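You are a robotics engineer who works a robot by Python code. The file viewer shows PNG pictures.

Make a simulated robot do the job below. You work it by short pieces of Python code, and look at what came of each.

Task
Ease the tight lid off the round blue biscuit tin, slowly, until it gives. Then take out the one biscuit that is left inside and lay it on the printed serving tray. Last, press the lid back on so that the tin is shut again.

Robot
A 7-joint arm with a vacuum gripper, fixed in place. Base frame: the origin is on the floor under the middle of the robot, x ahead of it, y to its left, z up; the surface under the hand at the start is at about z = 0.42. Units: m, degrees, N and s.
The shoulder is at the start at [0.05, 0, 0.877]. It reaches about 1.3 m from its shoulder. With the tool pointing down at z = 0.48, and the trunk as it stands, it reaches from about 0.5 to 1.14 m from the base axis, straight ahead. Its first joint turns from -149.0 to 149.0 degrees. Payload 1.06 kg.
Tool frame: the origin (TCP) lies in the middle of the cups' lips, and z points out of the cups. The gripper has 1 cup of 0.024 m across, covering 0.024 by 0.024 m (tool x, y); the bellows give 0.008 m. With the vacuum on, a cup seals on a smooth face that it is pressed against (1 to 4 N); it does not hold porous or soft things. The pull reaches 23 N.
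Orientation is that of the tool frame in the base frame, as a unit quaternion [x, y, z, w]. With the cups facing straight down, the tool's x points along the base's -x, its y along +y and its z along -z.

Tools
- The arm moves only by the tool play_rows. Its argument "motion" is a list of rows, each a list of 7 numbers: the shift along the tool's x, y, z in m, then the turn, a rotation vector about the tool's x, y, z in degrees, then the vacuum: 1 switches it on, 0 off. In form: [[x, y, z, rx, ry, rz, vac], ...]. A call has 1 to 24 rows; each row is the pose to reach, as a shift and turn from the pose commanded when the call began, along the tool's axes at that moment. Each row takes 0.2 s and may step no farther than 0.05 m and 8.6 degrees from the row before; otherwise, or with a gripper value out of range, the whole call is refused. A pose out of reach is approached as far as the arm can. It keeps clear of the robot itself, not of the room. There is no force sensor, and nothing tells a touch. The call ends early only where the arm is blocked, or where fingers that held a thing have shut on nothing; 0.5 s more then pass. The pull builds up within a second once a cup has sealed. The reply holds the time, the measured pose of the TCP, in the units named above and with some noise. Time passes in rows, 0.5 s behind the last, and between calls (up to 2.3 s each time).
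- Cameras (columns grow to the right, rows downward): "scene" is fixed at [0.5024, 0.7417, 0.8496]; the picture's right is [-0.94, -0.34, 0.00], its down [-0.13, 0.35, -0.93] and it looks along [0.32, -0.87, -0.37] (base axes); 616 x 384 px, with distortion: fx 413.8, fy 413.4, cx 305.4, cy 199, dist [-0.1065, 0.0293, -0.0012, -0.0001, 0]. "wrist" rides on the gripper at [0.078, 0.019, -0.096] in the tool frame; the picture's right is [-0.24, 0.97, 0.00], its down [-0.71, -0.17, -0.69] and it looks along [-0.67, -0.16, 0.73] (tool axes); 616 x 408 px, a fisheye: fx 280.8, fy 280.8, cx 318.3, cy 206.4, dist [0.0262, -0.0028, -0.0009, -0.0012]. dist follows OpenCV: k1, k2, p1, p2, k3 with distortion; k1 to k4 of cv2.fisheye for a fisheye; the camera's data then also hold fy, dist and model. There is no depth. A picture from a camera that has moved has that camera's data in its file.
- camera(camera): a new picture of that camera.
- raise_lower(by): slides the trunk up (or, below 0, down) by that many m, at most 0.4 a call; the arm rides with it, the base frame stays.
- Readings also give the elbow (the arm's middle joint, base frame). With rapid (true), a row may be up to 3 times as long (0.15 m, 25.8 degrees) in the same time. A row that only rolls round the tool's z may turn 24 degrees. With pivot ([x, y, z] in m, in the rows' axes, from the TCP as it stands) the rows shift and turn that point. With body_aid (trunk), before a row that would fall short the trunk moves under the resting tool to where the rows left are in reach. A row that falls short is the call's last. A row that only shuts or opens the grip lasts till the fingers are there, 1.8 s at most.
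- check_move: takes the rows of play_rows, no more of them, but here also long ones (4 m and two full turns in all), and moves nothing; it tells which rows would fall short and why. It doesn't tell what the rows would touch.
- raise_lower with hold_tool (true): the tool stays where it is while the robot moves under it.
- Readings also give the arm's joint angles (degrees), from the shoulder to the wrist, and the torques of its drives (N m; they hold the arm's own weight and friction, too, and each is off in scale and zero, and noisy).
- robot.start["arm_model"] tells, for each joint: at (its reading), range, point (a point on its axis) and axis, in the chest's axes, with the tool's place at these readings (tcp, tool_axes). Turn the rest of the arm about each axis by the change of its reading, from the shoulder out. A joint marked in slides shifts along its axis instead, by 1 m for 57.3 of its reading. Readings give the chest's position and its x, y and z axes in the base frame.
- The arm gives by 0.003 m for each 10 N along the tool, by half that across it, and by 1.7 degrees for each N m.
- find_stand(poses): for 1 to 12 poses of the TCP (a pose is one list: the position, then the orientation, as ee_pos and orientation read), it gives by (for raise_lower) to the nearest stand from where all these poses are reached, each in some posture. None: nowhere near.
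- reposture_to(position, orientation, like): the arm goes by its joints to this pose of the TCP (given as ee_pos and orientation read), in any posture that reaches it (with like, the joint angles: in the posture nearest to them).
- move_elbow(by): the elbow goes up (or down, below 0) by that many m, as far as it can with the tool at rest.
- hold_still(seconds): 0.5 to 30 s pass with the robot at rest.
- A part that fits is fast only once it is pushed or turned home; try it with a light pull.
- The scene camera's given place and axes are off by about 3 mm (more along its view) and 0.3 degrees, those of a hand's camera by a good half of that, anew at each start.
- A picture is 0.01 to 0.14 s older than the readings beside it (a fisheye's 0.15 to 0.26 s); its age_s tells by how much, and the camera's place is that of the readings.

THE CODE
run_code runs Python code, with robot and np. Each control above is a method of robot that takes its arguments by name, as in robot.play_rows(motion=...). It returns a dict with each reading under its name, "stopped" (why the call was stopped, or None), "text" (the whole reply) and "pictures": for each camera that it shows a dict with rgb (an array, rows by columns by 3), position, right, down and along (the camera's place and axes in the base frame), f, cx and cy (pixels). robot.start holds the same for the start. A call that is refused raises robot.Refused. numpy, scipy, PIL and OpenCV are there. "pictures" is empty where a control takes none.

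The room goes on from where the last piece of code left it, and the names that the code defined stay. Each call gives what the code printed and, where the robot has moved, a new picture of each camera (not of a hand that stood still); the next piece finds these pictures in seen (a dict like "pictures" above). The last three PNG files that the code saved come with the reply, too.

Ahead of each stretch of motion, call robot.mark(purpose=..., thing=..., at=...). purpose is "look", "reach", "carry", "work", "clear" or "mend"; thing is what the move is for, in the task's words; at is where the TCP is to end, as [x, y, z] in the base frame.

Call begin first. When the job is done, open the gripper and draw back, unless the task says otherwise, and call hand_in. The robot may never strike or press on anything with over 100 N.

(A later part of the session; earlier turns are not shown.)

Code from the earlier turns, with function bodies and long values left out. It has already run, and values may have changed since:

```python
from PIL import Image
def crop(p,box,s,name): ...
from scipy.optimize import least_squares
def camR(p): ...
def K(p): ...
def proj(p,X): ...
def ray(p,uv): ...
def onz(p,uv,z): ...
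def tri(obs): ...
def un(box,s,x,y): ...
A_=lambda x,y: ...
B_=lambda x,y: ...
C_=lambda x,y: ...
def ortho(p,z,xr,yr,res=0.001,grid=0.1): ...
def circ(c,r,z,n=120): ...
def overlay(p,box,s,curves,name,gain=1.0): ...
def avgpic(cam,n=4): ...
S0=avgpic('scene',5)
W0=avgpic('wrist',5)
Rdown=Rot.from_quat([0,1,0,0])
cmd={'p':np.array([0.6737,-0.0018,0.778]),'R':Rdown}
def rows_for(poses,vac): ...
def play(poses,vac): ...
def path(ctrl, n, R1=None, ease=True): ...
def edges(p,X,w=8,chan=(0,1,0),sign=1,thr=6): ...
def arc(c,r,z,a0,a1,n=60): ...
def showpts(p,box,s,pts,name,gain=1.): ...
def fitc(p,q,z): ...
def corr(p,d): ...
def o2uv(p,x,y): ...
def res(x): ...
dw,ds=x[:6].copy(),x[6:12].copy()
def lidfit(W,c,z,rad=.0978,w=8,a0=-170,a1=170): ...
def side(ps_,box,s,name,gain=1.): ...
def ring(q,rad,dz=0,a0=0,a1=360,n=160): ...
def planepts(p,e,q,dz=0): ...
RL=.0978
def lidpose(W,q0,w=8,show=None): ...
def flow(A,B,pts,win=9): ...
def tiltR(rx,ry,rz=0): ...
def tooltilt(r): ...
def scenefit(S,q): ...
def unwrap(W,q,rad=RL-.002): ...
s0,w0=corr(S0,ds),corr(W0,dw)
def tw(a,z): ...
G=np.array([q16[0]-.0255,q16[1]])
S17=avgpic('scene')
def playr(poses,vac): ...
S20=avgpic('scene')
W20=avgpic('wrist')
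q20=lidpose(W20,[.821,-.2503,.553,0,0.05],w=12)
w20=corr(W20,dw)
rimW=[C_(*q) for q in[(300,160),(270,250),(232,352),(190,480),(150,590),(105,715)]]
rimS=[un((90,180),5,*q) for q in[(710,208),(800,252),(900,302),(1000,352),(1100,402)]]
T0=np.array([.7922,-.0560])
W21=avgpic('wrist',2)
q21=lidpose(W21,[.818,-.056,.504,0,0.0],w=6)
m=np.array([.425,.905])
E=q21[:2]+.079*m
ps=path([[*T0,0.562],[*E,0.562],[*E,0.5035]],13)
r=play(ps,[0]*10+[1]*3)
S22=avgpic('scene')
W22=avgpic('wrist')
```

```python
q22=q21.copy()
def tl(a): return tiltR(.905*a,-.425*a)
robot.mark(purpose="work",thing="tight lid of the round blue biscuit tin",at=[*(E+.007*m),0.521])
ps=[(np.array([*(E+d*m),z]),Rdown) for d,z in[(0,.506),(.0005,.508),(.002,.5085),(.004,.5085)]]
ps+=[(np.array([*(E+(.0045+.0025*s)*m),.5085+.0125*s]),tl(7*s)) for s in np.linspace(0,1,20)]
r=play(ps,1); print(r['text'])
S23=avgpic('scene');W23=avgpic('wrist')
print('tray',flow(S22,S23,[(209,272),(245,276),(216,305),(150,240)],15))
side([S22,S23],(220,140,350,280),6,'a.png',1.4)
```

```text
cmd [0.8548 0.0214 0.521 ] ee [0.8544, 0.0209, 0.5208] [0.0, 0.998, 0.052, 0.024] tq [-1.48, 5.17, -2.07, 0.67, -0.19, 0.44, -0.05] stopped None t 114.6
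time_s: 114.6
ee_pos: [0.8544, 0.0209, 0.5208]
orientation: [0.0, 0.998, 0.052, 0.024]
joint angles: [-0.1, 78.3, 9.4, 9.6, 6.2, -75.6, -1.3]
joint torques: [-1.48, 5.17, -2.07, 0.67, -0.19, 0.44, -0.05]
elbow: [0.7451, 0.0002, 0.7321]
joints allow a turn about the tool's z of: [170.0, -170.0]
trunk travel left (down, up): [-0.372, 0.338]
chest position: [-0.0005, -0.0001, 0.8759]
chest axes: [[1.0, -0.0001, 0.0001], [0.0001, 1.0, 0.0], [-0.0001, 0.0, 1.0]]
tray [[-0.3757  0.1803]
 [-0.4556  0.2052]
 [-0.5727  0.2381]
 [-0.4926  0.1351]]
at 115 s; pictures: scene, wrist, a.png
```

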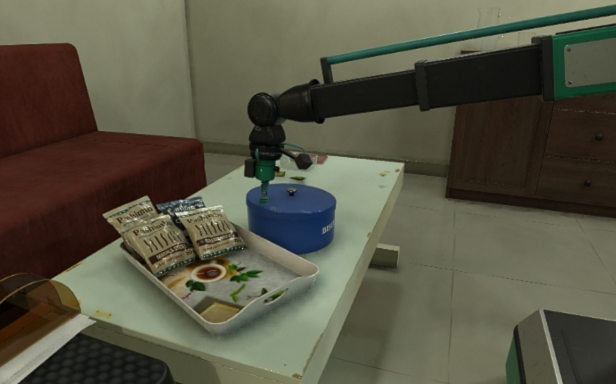

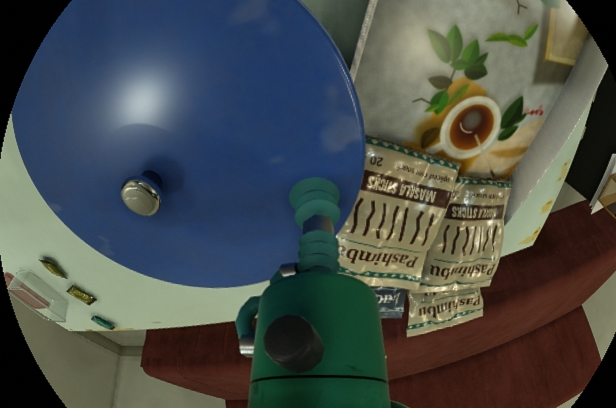

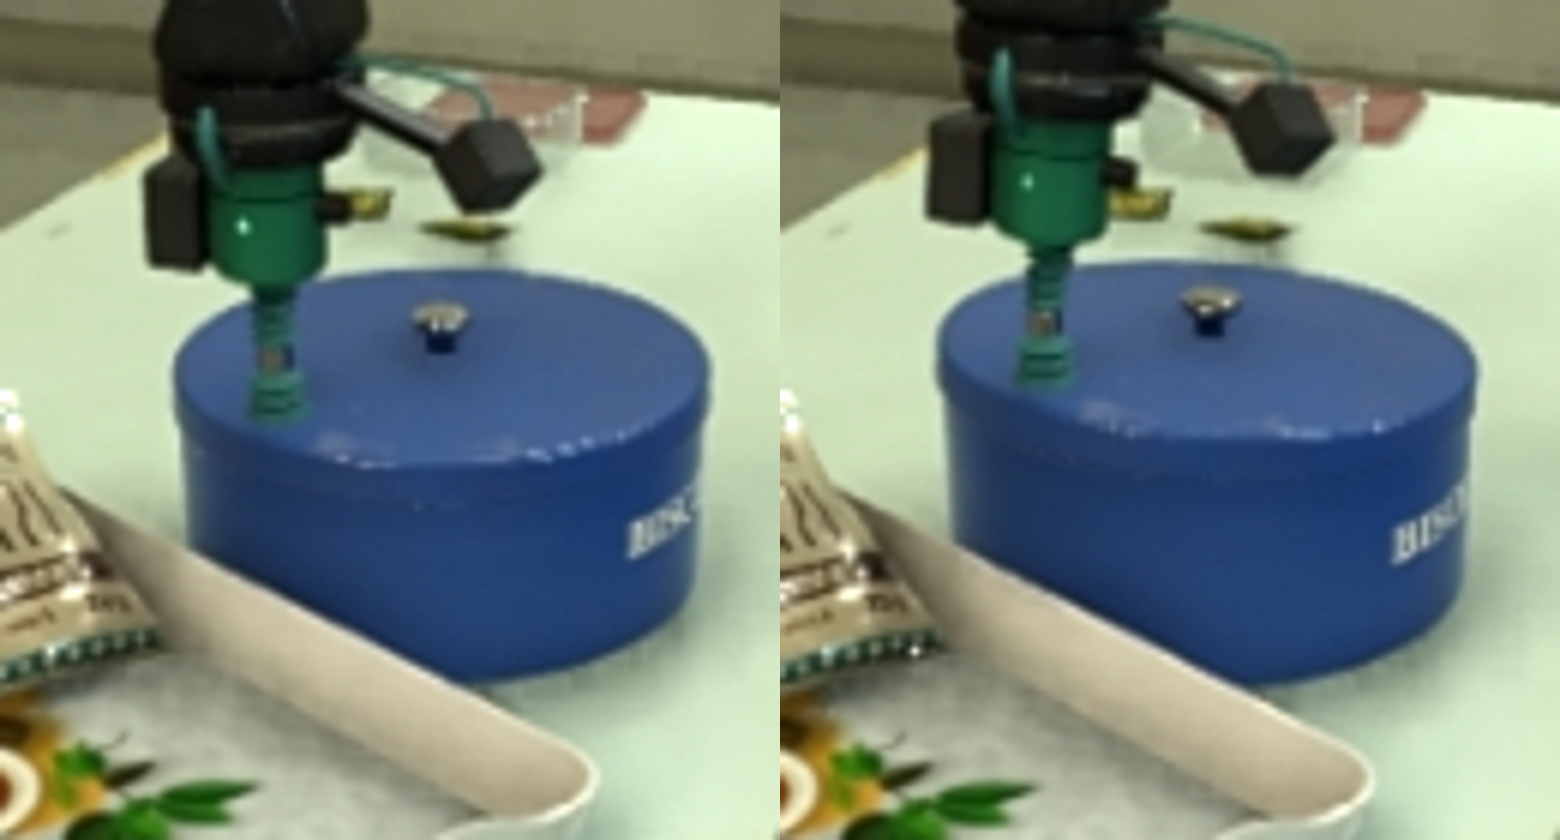

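```python
def lidpose2(W,q0,a0,a1,w=8):
    p=corr(W,dw); q=np.array(q0,float)
    for ww in (w,3):
        e=edges(p,ring(q,RL,0,a0,a1,200),ww,chan=(0.5,0.5,-.6)); e=e[~((e[:,0]>262)&(e[:,0]<388)&(e[:,1]>225))]
        s=least_squares(lambda q:np.linalg.norm(planepts(p,e,q)[:,:2],axis=1)-RL,q,loss='cauchy',f_scale=.0003,x_scale=[.001]*3+[.01]*2); q=s.x
    print('lid',q[:3],'tilt',np.degrees(q[3:]),'res',np.median(abs(s.fun)),len(e)); return q
q22=lidpose2(W22,q21,-150,90);q23=lidpose2(W23,q21+[.0025,.005,.007,.065,-.03],-150,90)
print(scenefit(S22,q22),scenefit(S23,q23))
im=Image.fromarray(np.clip(255*(W0['rgb']/255.)**.6,0,255).astype(np.uint8)).crop((400,0,616,240));im.resize((1080,1200),Image.BICUBIC).save('a.png')
im=Image.fromarray(np.clip(255*(S0['rgb']/255.)**.6,0,255).astype(np.uint8));im.resize((1540,960),Image.BICUBIC).save('b.png')
```

```text
lid [ 0.8205 -0.0558  0.5024] tilt [-0.2198  0.2011] res 0.00010390596949195335 154
lid [ 0.8221 -0.0498  0.5108] tilt [ 3.9893 -3.0102] res 8.641640685176644e-05 151
(array([  1.68, -85.19,  86.87,  44.46, 159.28]), 44, 26) (array([  2.41, -91.93,  94.34,  50.56, 160.3 ]), 44, 28)
at 115 s; pictures: a.png, b.png
```

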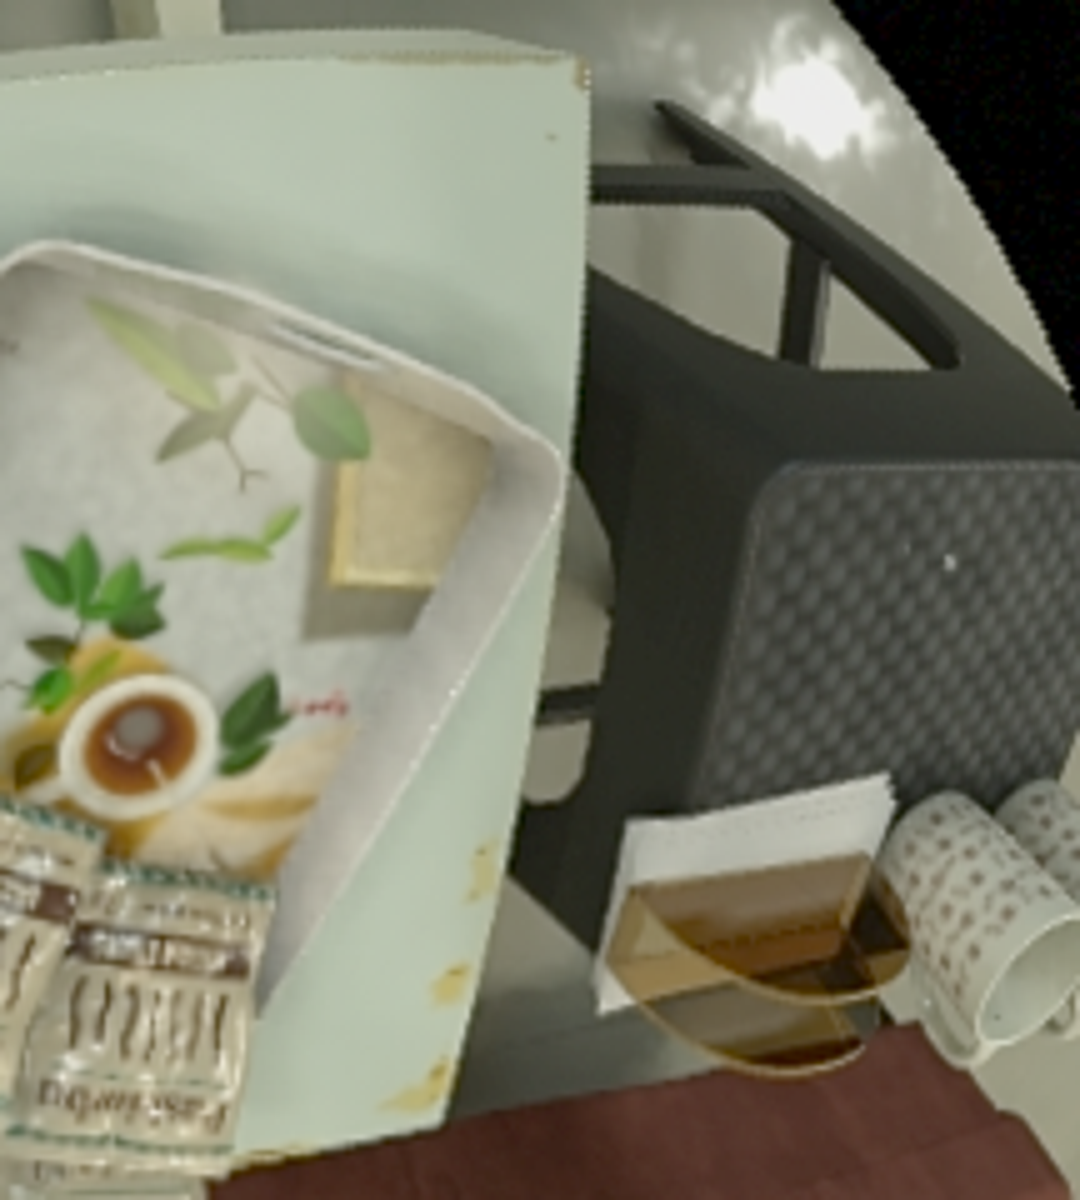

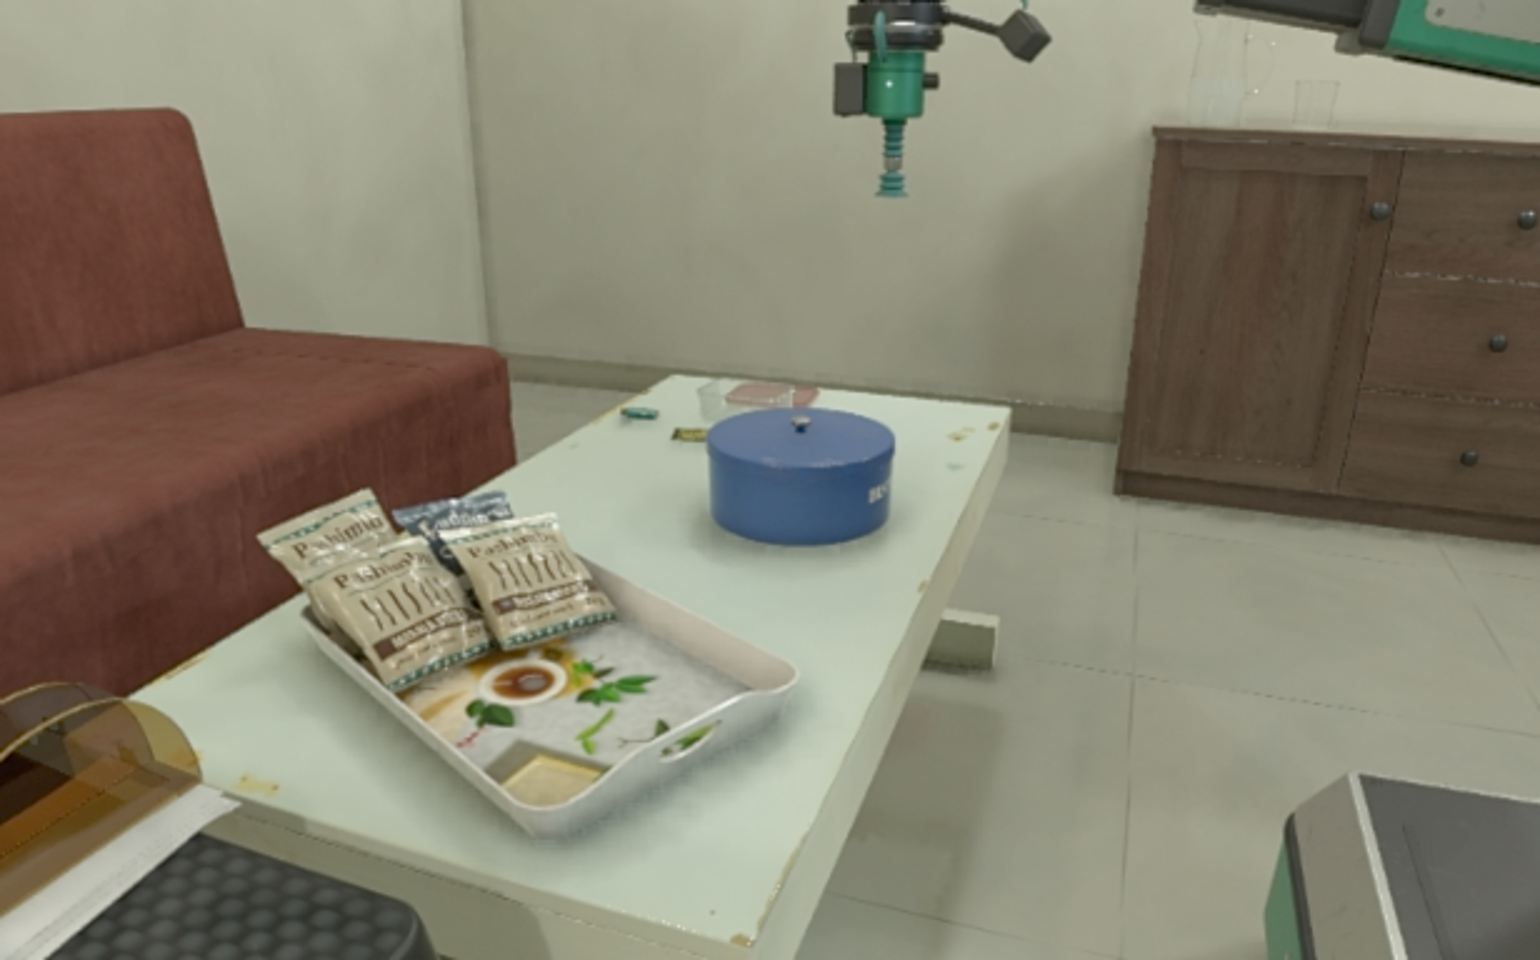

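```python
print(flow(S22,S23,[(328,229),(293,194)],11))
side([S22,S23],(240,170,345,260),8,'a.png',2.0)
s23=corr(S23,ds)
qt=np.array([.8235,-.0495,.504,0,0])
overlay(s23,(240,170,345,260),10,[ring(q23,RL),ring(q23,RL,-.015),ring(qt,RL-.002,-.087),ring(qt,RL-.0015,-.001)],'b.png',2.0)
```

```text
[[-2.6443  0.9262]
 [-1.6874 -2.9651]]
at 115 s; pictures: a.png, b.png
```

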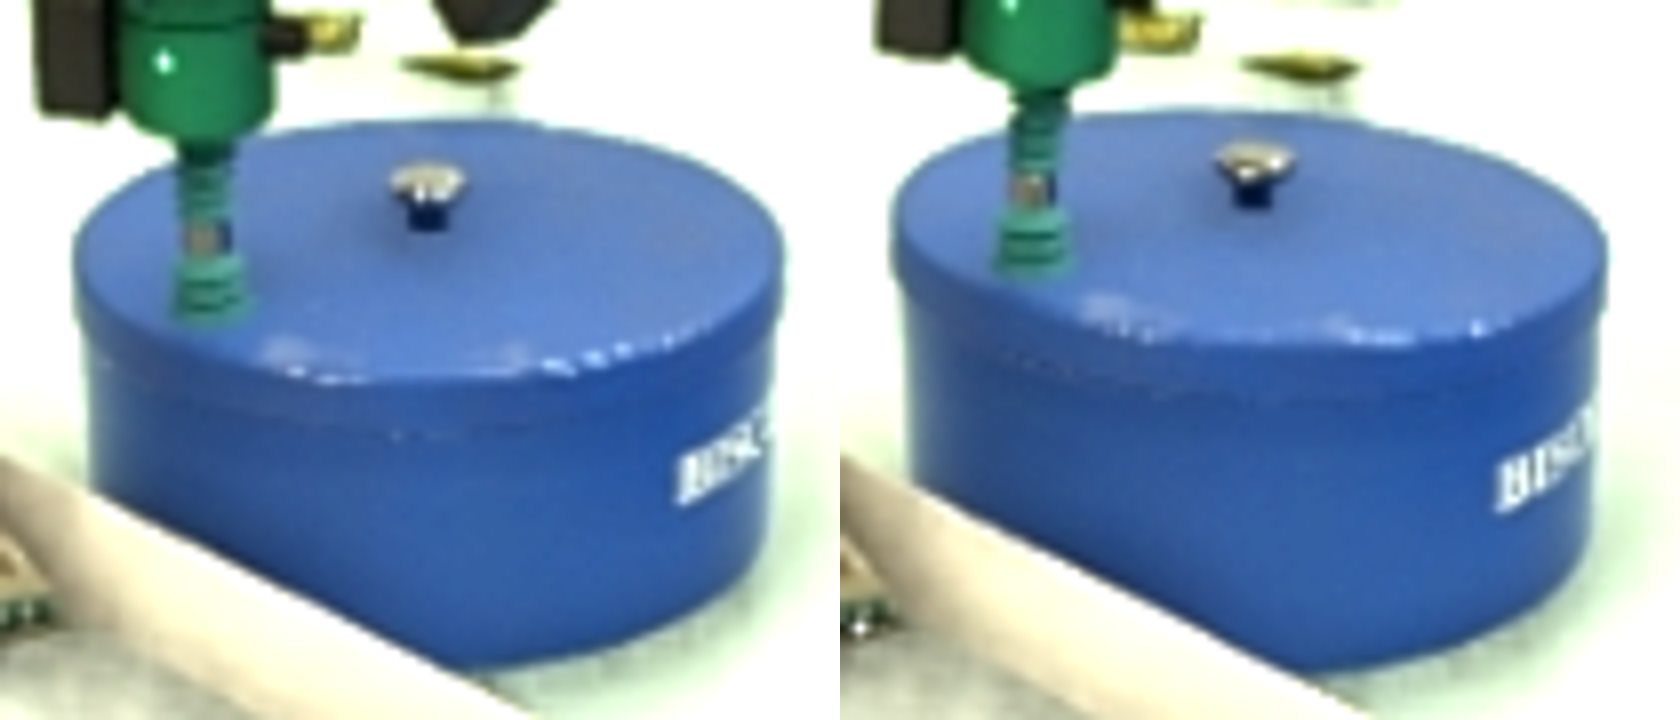

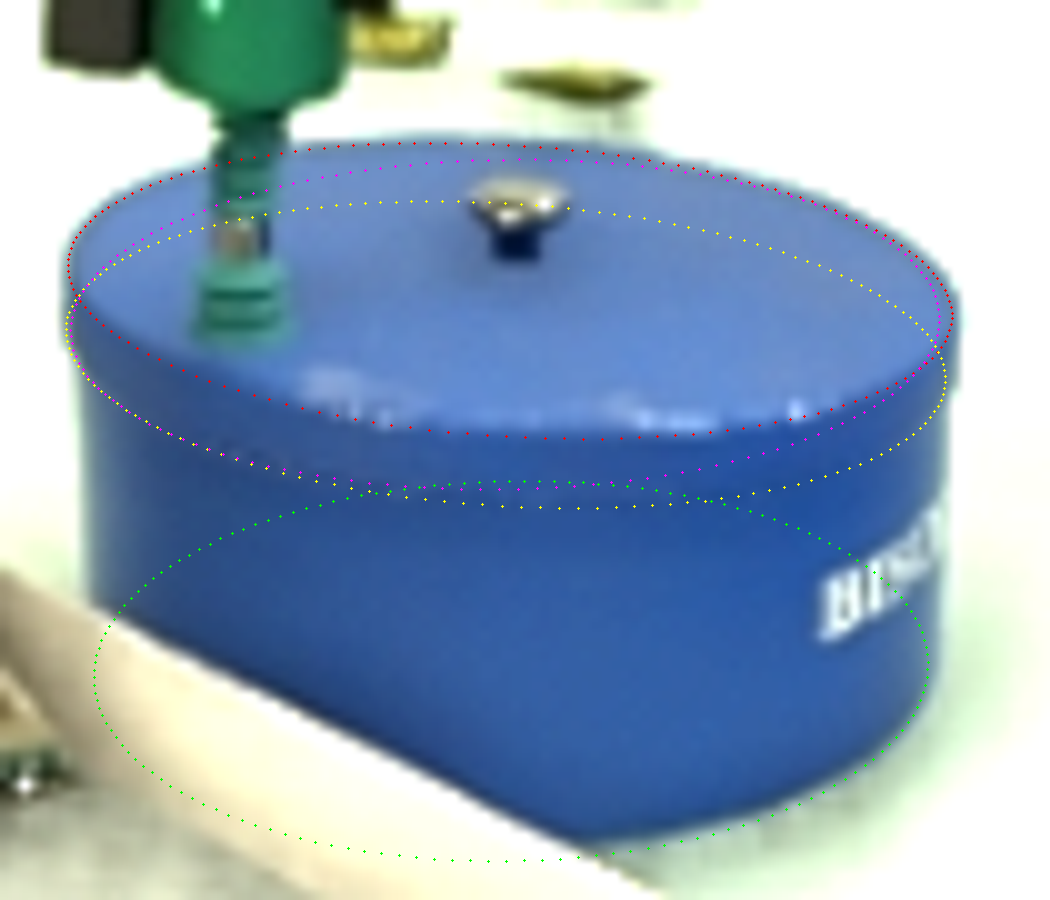

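```python
robot.mark(purpose="work",thing="lid of the round blue biscuit tin",at=[*(E+.0062*m),0.538])
r=play(path([[*(E+.0062*m),0.538]],14,tl(0)),1); print(r['text'])
S24=avgpic('scene');W24=avgpic('wrist')
q24=lidpose2(W24,q22+[.0025,.005,.029,.02,-.01],-150,90,w=12)
print(flow(S23,S24,[(326,230),(209,272)],11))
side([S23,S24],(235,150,350,265),7,'a.png',1.6)
```

```text
cmd [0.8544 0.0206 0.538 ] ee [0.8535, 0.0214, 0.5375] [0.0, 1.0, 0.002, -0.001] tq [1.18, 6.08, -3.07, -0.14, -0.57, 0.06, 0.0] stopped None t 117.9
time_s: 117.9
ee_pos: [0.8535, 0.0214, 0.5375]
orientation: [0.0, 1.0, 0.002, -0.001]
joint angles: [-1.4, 79.7, 9.6, 9.7, 0.2, -79.8, 1.4]
joint torques: [1.18, 6.08, -3.07, -0.14, -0.57, 0.06, 0.0]
elbow: [0.7566, 0.0185, 0.7468]
joints allow a turn about the tool's z of: [170.0, -170.0]
trunk travel left (down, up): [-0.372, 0.338]
chest position: [-0.0004, -0.0001, 0.8759]
chest axes: [[1.0, 0.0, 0.0], [0.0, 1.0, 0.0], [0.0, 0.0, 1.0]]
lid [ 0.8234 -0.0524  0.5345] tilt [-0.6309 -0.8076] res 0.00010205148830569333 155
[[-0.0315 -0.0248]
 [-0.1105  0.0415]]
at 118 s; pictures: scene, wrist, a.png
```

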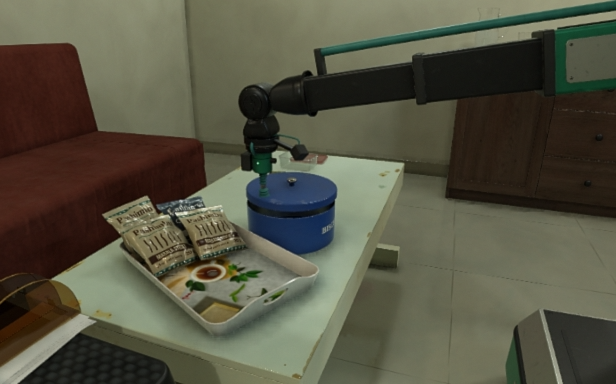

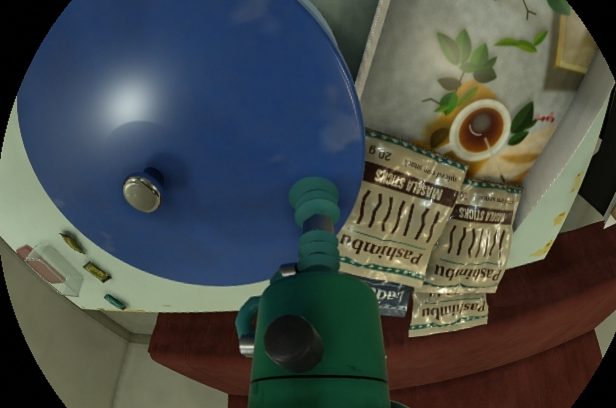

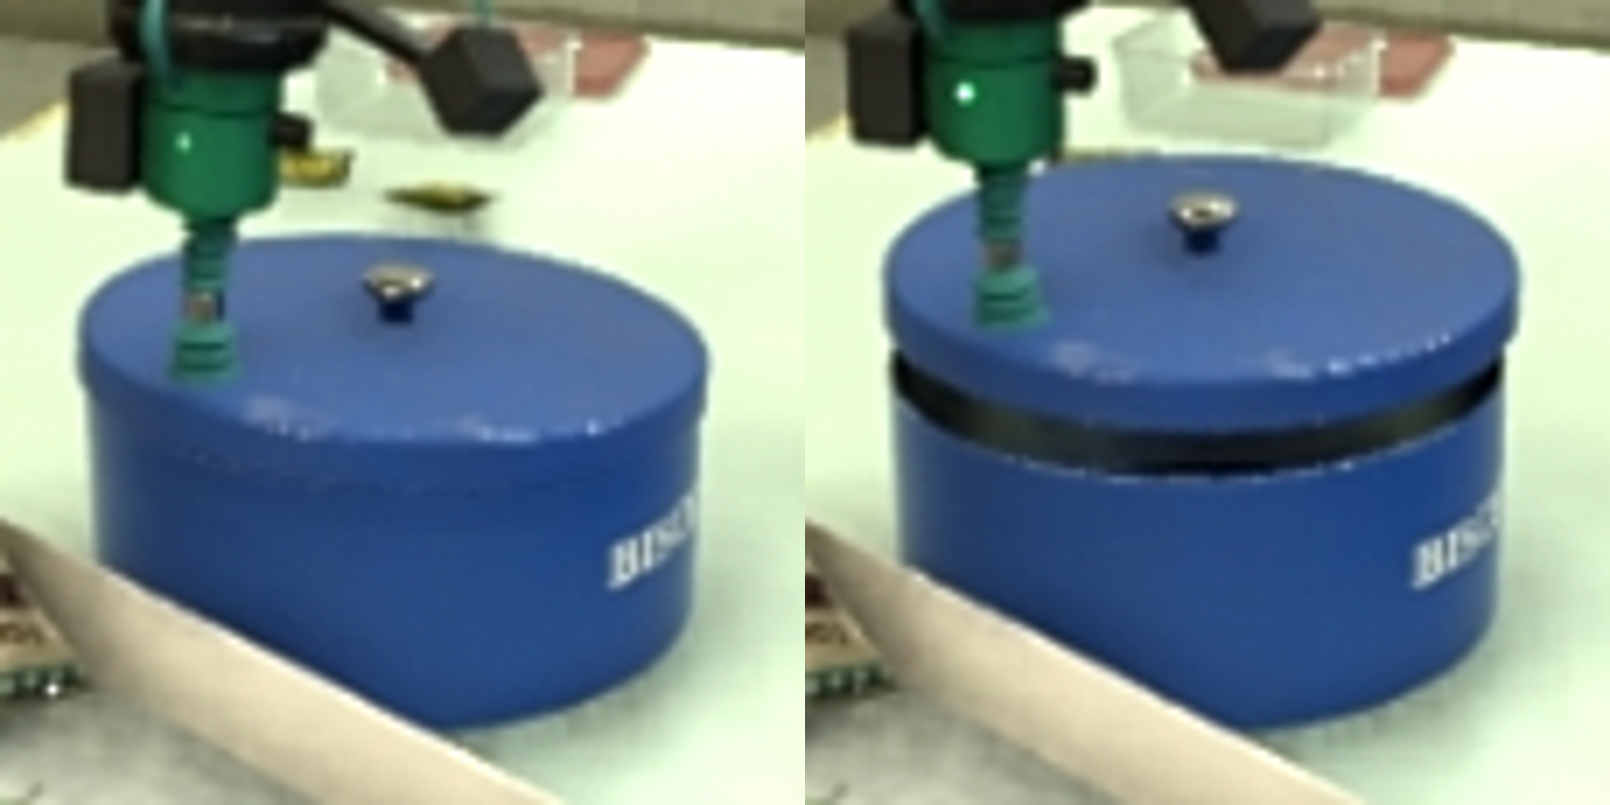

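```python
LP=np.array([.854,-.218])
ps=path([[.854,-.12,.56],[.854,-.225,.565],[*LP,.545],[*LP,.4345]],20)
print([(round(p[1],3),round(p[2],3)) for p,_ in ps])
assert all(p[2]>.533 or p[1]<-.19 for p,_ in ps)
print(robot.check_move(motion=rows_for(ps,1))['text'])
robot.mark(purpose="carry",thing="lid of the biscuit tin, to the table",at=[*LP,0.4345])
r=play(ps,1); print(r['text'])
S25=avgpic('scene');W25=avgpic('wrist')
q25=lidpose2(W25,q24+[0,-.2386,-.103,0,0],-150,90,w=8)
side([S25],(235,130,380,265),7,'a.png',1.6)
```

```text
[(np.float64(0.019), np.float64(0.538)), (np.float64(0.013), np.float64(0.539)), (np.float64(0.003), np.float64(0.541)), (np.float64(-0.011), np.float64(0.543)), (np.float64(-0.028), np.float64(0.545)), (np.float64(-0.047), np.float64(0.548)), (np.float64(-0.07), np.float64(0.55)), (np.float64(-0.094), np.float64(0.552)), (np.float64(-0.119), np.float64(0.554)), (np.float64(-0.145), np.float64(0.554)), (np.float64(-0.171), np.float64(0.551)), (np.float64(-0.195), np.float64(0.543)), (np.float64(-0.211), np.float64(0.525)), (np.float64(-0.216), np.float64(0.503)), (np.float64(-0.218), np.float64(0.483)), (np.float64(-0.218), np.float64(0.466)), (np.float64(-0.218), np.float64(0.453)), (np.float64(-0.218), np.float64(0.443)), (np.float64(-0.218), np.float64(0.437)), (np.float64(-0.218), np.float64(0.434))]
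every row is in reach
cmd [ 0.854  -0.218   0.4345] ee [0.8542, -0.219, 0.4353] [-0.001, 1.0, 0.001, 0.0] tq [0.78, 0.73, -3.02, 0.7, -0.52, 0.25, 0.02] stopped None t 122.0
time_s: 122.0
ee_pos: [0.8542, -0.219, 0.4353]
orientation: [-0.001, 1.0, 0.001, 0.0]
joint angles: [15.1, 73.5, 11.1, 11.2, -0.1, -73.5, -15.2]
joint torques: [0.78, 0.73, -3.02, 0.7, -0.52, 0.25, 0.02]
elbow: [0.7627, -0.1916, 0.6585]
joints allow a turn about the tool's z of: [180.0, -150.0]
trunk travel left (down, up): [-0.372, 0.338]
chest position: [-0.0007, -0.0, 0.876]
chest axes: [[1.0, 0.0, 0.0003], [0.0, 1.0, -0.0001], [-0.0003, 0.0001, 1.0]]
lid [ 0.8224 -0.2903  0.4332] tilt [-0.7129 -0.097 ] res 7.586643610529159e-05 152
at 122 s; pictures: scene, wrist, a.png
```

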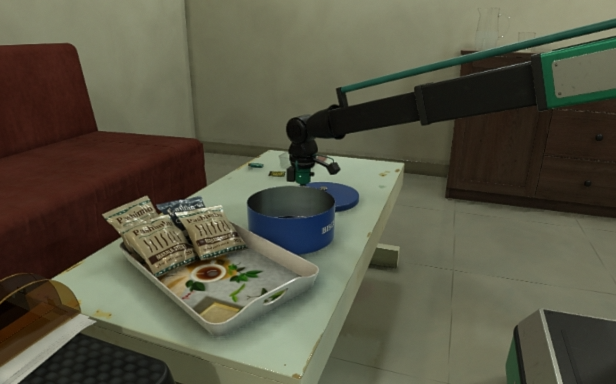

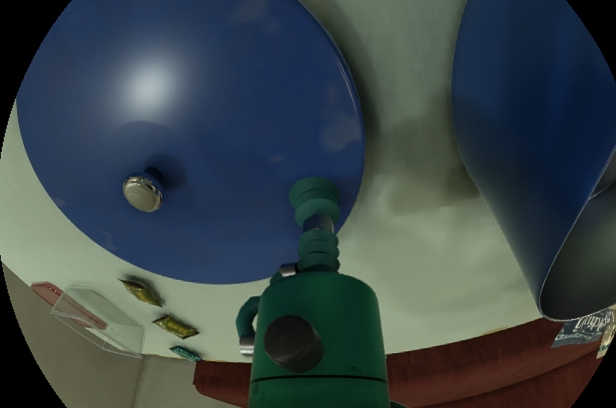

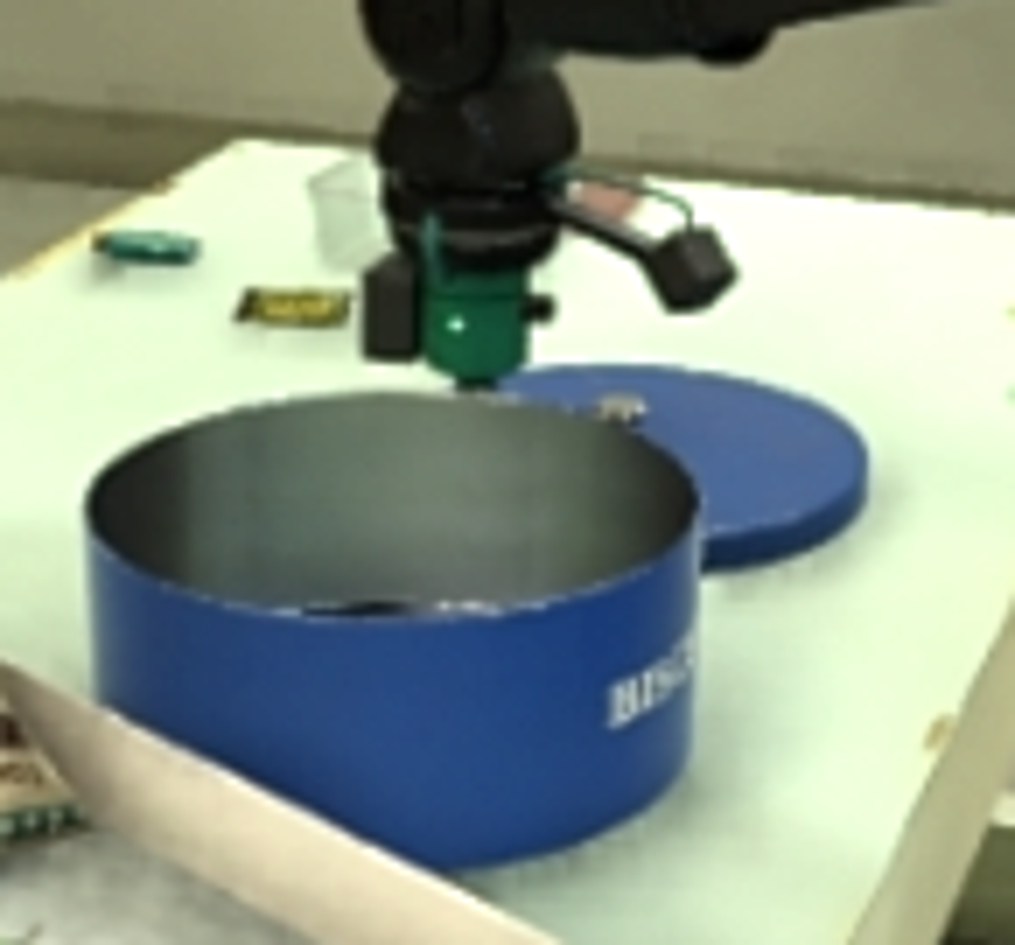

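```python
robot.mark(purpose="reach",thing="the biscuit inside the tin",at=[.822,-.052,.545])
ps=path([[*LP,.55],[.85,-.21,.59],[.822,-.052,.575],[.822,-.052,.545]],14)
print([(round(p[1],3),round(p[2],3)) for p,_ in ps])
assert all(p[2]>.53 or p[1]<-.195 for p,_ in ps)
r=play([(cmd['p'].copy(),Rdown)]*3+ps,0); print(r['text'])
S26=avgpic('scene');W26=avgpic('wrist')
side([W26],(20,0,520,320),3,'a.png',1.5)
```

```text
[(np.float64(-0.218), np.float64(0.438)), (np.float64(-0.218), np.float64(0.448)), (np.float64(-0.218), np.float64(0.464)), (np.float64(-0.216), np.float64(0.486)), (np.float64(-0.212), np.float64(0.512)), (np.float64(-0.2), np.float64(0.538)), (np.float64(-0.177), np.float64(0.558)), (np.float64(-0.149), np.float64(0.567)), (np.float64(-0.121), np.float64(0.569)), (np.float64(-0.095), np.float64(0.567)), (np.float64(-0.074), np.float64(0.562)), (np.float64(-0.06), np.float64(0.556)), (np.float64(-0.053), np.float64(0.548)), (np.float64(-0.052), np.float64(0.545))]
cmd [ 0.822 -0.052  0.545] ee [0.8216, -0.0523, 0.5449] [-0.001, 1.0, 0.0, 0.0] tq [-0.56, 23.18, -6.27, -3.56, -0.15, 0.23, 0.02] stopped None t 126.2
time_s: 126.2
ee_pos: [0.8216, -0.0523, 0.5449]
orientation: [-0.001, 1.0, 0.0, 0.0]
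joint angles: [3.9, 79.8, 8.7, 8.8, -0.1, -79.9, -4.0]
joint torques: [-0.56, 23.18, -6.27, -3.56, -0.15, 0.23, 0.02]
elbow: [0.724, -0.0456, 0.7567]
joints allow a turn about the tool's z of: [170.0, -160.0]
trunk travel left (down, up): [-0.372, 0.338]
chest position: [-0.0004, -0.0001, 0.8759]
chest axes: [[1.0, 0.0, 0.0], [0.0, 1.0, -0.0001], [0.0, 0.0001, 1.0]]
at 126 s; pictures: scene, wrist, a.png
```

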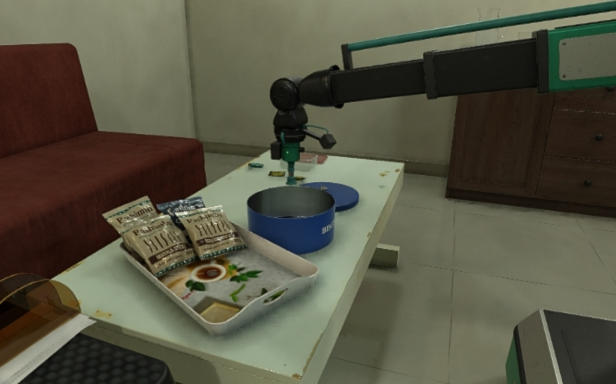

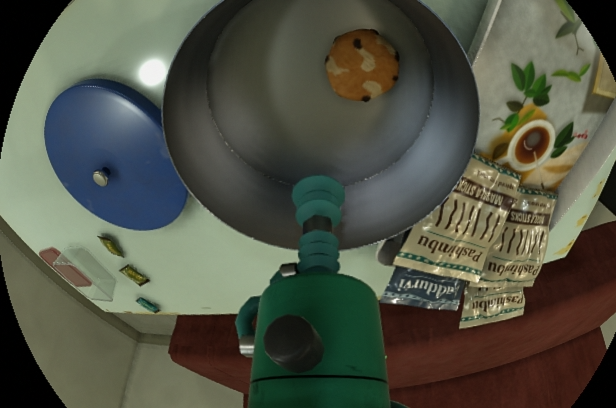

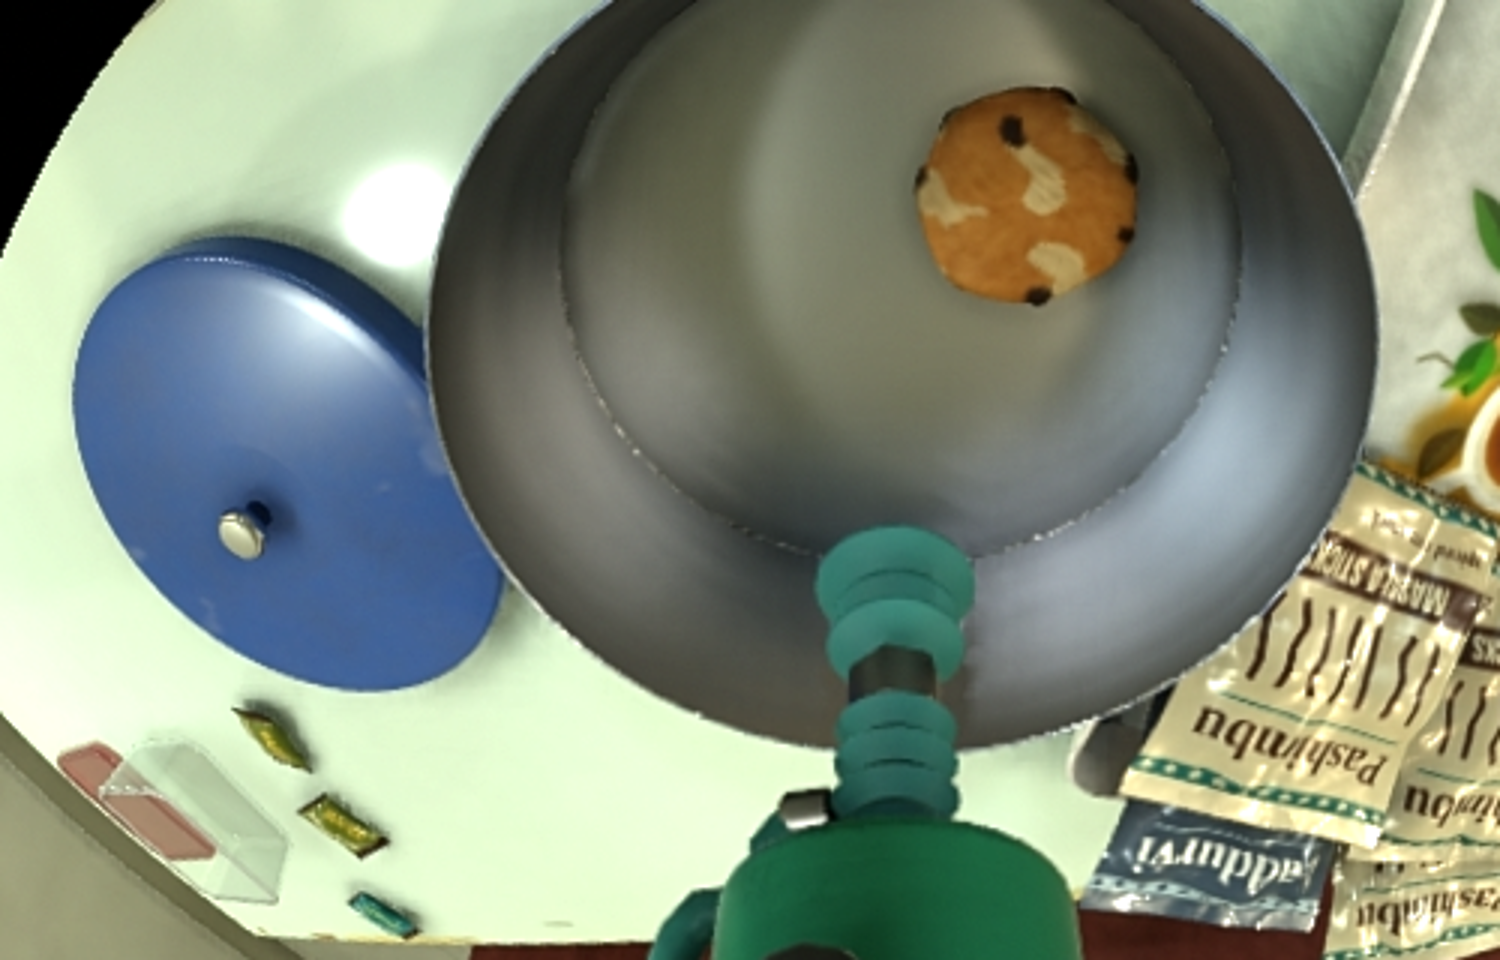

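```python
w26=corr(W26,dw)
D_=lambda x,y:un((20,0),3,x,y)
bo=[D_(*q) for q in[(918,205),(932,255),(965,291),(1015,303),(1075,292),(1120,258),(1138,205),(1125,148),(1090,110),(1030,87),(970,103),(932,145)]]
print('biscuit',fitc(w26,bo,.425))
fl=[D_(*q) for q in[(562,270),(580,360),(620,430),(700,508),(800,550),(1040,535),(1140,474),(1210,385),(1241,260),(1215,130),(600,110)]]
rm=[D_(*q) for q in[(426,340),(460,185),(550,50),(450,480),(530,600),(700,715),(800,745),(1090,722),(1200,668),(1320,555),(1378,340),(1350,190),(1270,65)]]
for z in(.415,.418,.421):print('floor',z,fitc(w26,fl,z))
for z in(.500,.502,.504):print('rim',z,fitc(w26,rm,z))
B=fitc(w26,bo,.425)[0][:2]
robot.mark(purpose="reach",thing="the biscuit inside the tin",at=[*B,.428])
r=play(path([[*B,.52],[*B,.46]],8),0); print(r['text'])
S27=avgpic('scene');W27=avgpic('wrist');w27=corr(W27,dw)
side([S27],(235,110,380,265),6,'a.png',1.6)
xr=(B[0]-.04,B[0]+.04);yr=(B[1]-.04,B[1]+.04)
Image.fromarray(np.hstack([ortho(w26,.428,xr,yr,.0001,0),ortho(w27,.428,xr,yr,.0001,0)])).save('b.png')
```

```text
biscuit (array([ 0.8009, -0.0128,  0.0287]), np.float64(0.0005526834216079316))
floor 0.415 (array([ 0.8231, -0.0511,  0.0973]), np.float64(0.0005169860914843684))
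floor 0.418 (array([ 0.8219, -0.0508,  0.096 ]), np.float64(0.0005100406402220275))
floor 0.421 (array([ 0.8208, -0.0506,  0.0947]), np.float64(0.0005030958651760732))
rim 0.5 (array([ 0.8214, -0.0507,  0.096 ]), np.float64(0.0009212864629844641))
rim 0.502 (array([ 0.8203, -0.0504,  0.0946]), np.float64(0.0009078223475432459))
rim 0.504 (array([ 0.8191, -0.0502,  0.0932]), np.float64(0.0008943589603610304))
cmd [ 0.8009 -0.0128  0.46  ] ee [0.8009, -0.0127, 0.4596] [-0.001, 1.0, 0.001, 0.0] tq [-0.29, 22.41, -11.37, -6.9, -0.17, 0.2, 0.0] stopped None t 128.1
time_s: 128.1
ee_pos: [0.8009, -0.0127, 0.4596]
orientation: [-0.001, 1.0, 0.001, 0.0]
joint angles: [1.0, 73.4, 8.6, 8.8, 0.0, -73.4, -1.1]
joint torques: [-0.29, 22.41, -11.37, -6.9, -0.17, 0.2, 0.0]
elbow: [0.7047, -0.0104, 0.6813]
joints allow a turn about the tool's z of: [170.0, -170.0]
trunk travel left (down, up): [-0.372, 0.338]
chest position: [-0.0004, -0.0001, 0.8759]
chest axes: [[1.0, 0.0, 0.0], [0.0, 1.0, 0.0], [0.0, 0.0, 1.0]]
at 128 s; pictures: scene, wrist, a.png, b.png
```

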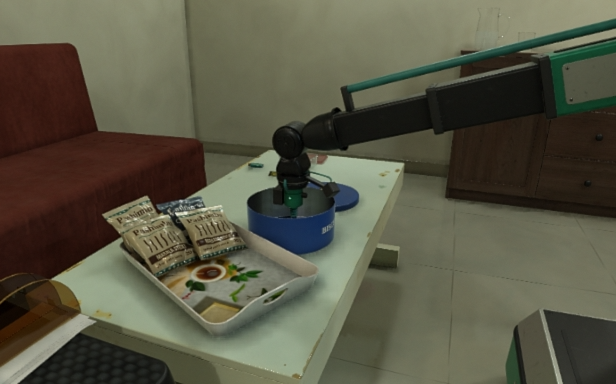

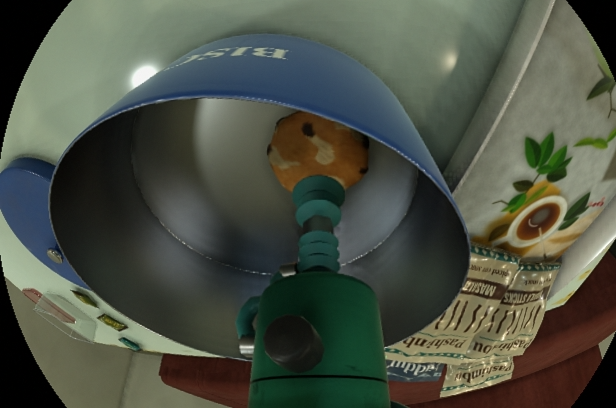

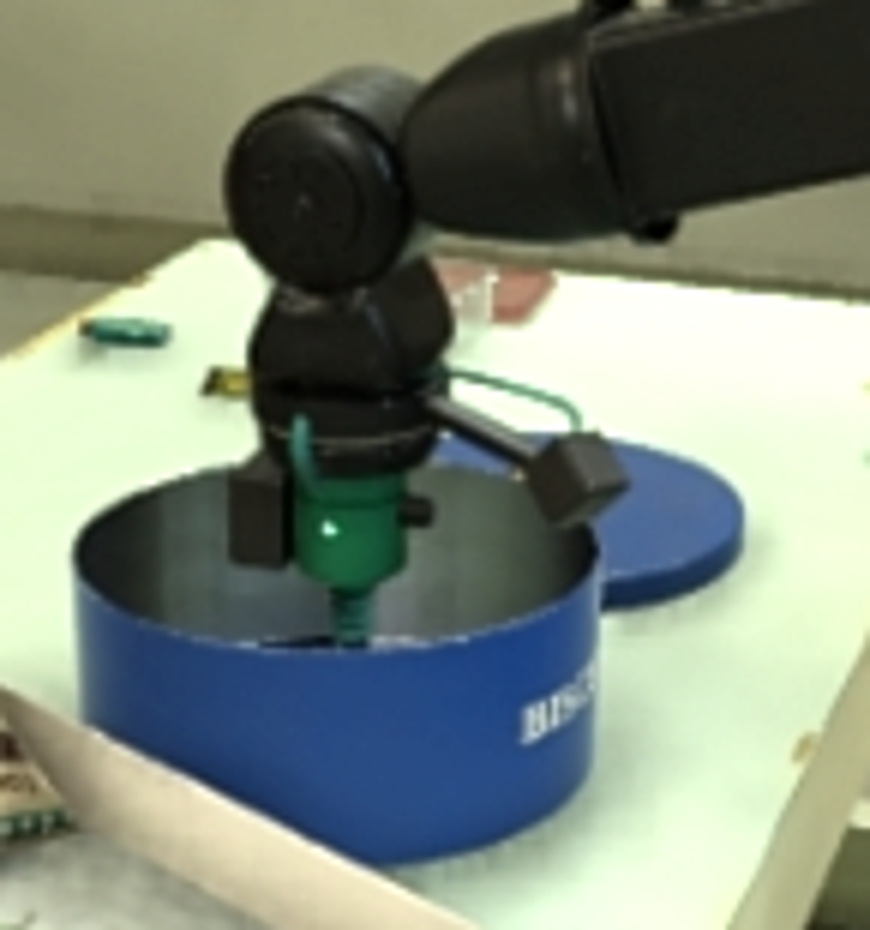

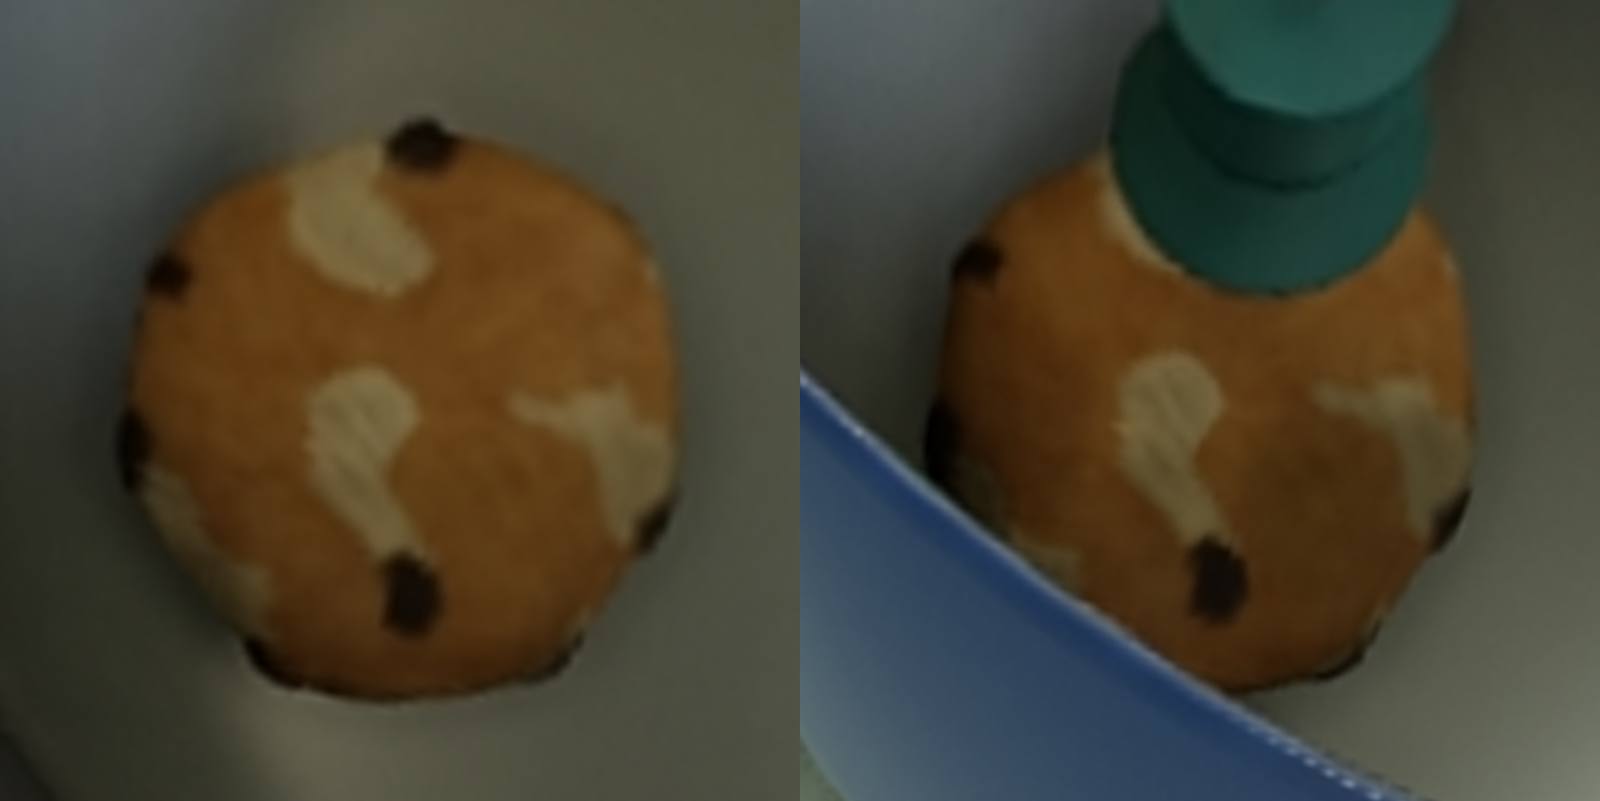

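```python
B2=B+[-.002,0]
robot.mark(purpose="reach",thing="the biscuit inside the tin",at=[*B2,.4285])
r=play(path([[*B2,.44],[*B2,.4285]],8),1); print(r['text'])
S28=avgpic('scene');W28=avgpic('wrist');w28=corr(W28,dw)
side([W27,W28],(230,100,410,290),4,'a.png',1.8)
Image.fromarray(np.hstack([ortho(w27,.430,xr,yr,.0001,0),ortho(w28,.430,xr,yr,.0001,0)])).save('b.png')
```

```text
cmd [ 0.7989 -0.0128  0.4285] ee [0.7995, -0.0135, 0.4294] [-0.001, 1.0, 0.001, 0.0] tq [-0.63, -0.07, -4.06, 0.62, -0.07, 0.12, 0.01] stopped None t 129.9
time_s: 129.9
ee_pos: [0.7995, -0.0135, 0.4294]
orientation: [-0.001, 1.0, 0.001, 0.0]
joint angles: [1.0, 71.3, 8.8, 9.0, 0.0, -71.4, -1.1]
joint torques: [-0.63, -0.07, -4.06, 0.62, -0.07, 0.12, 0.01]
elbow: [0.7028, -0.0121, 0.6558]
joints allow a turn about the tool's z of: [170.0, -170.0]
trunk travel left (down, up): [-0.372, 0.338]
chest position: [-0.0008, -0.0001, 0.8761]
chest axes: [[1.0, -0.0001, 0.0005], [0.0001, 1.0, -0.0001], [-0.0005, 0.0001, 1.0]]
at 130 s; pictures: scene, wrist, a.png, b.png
```

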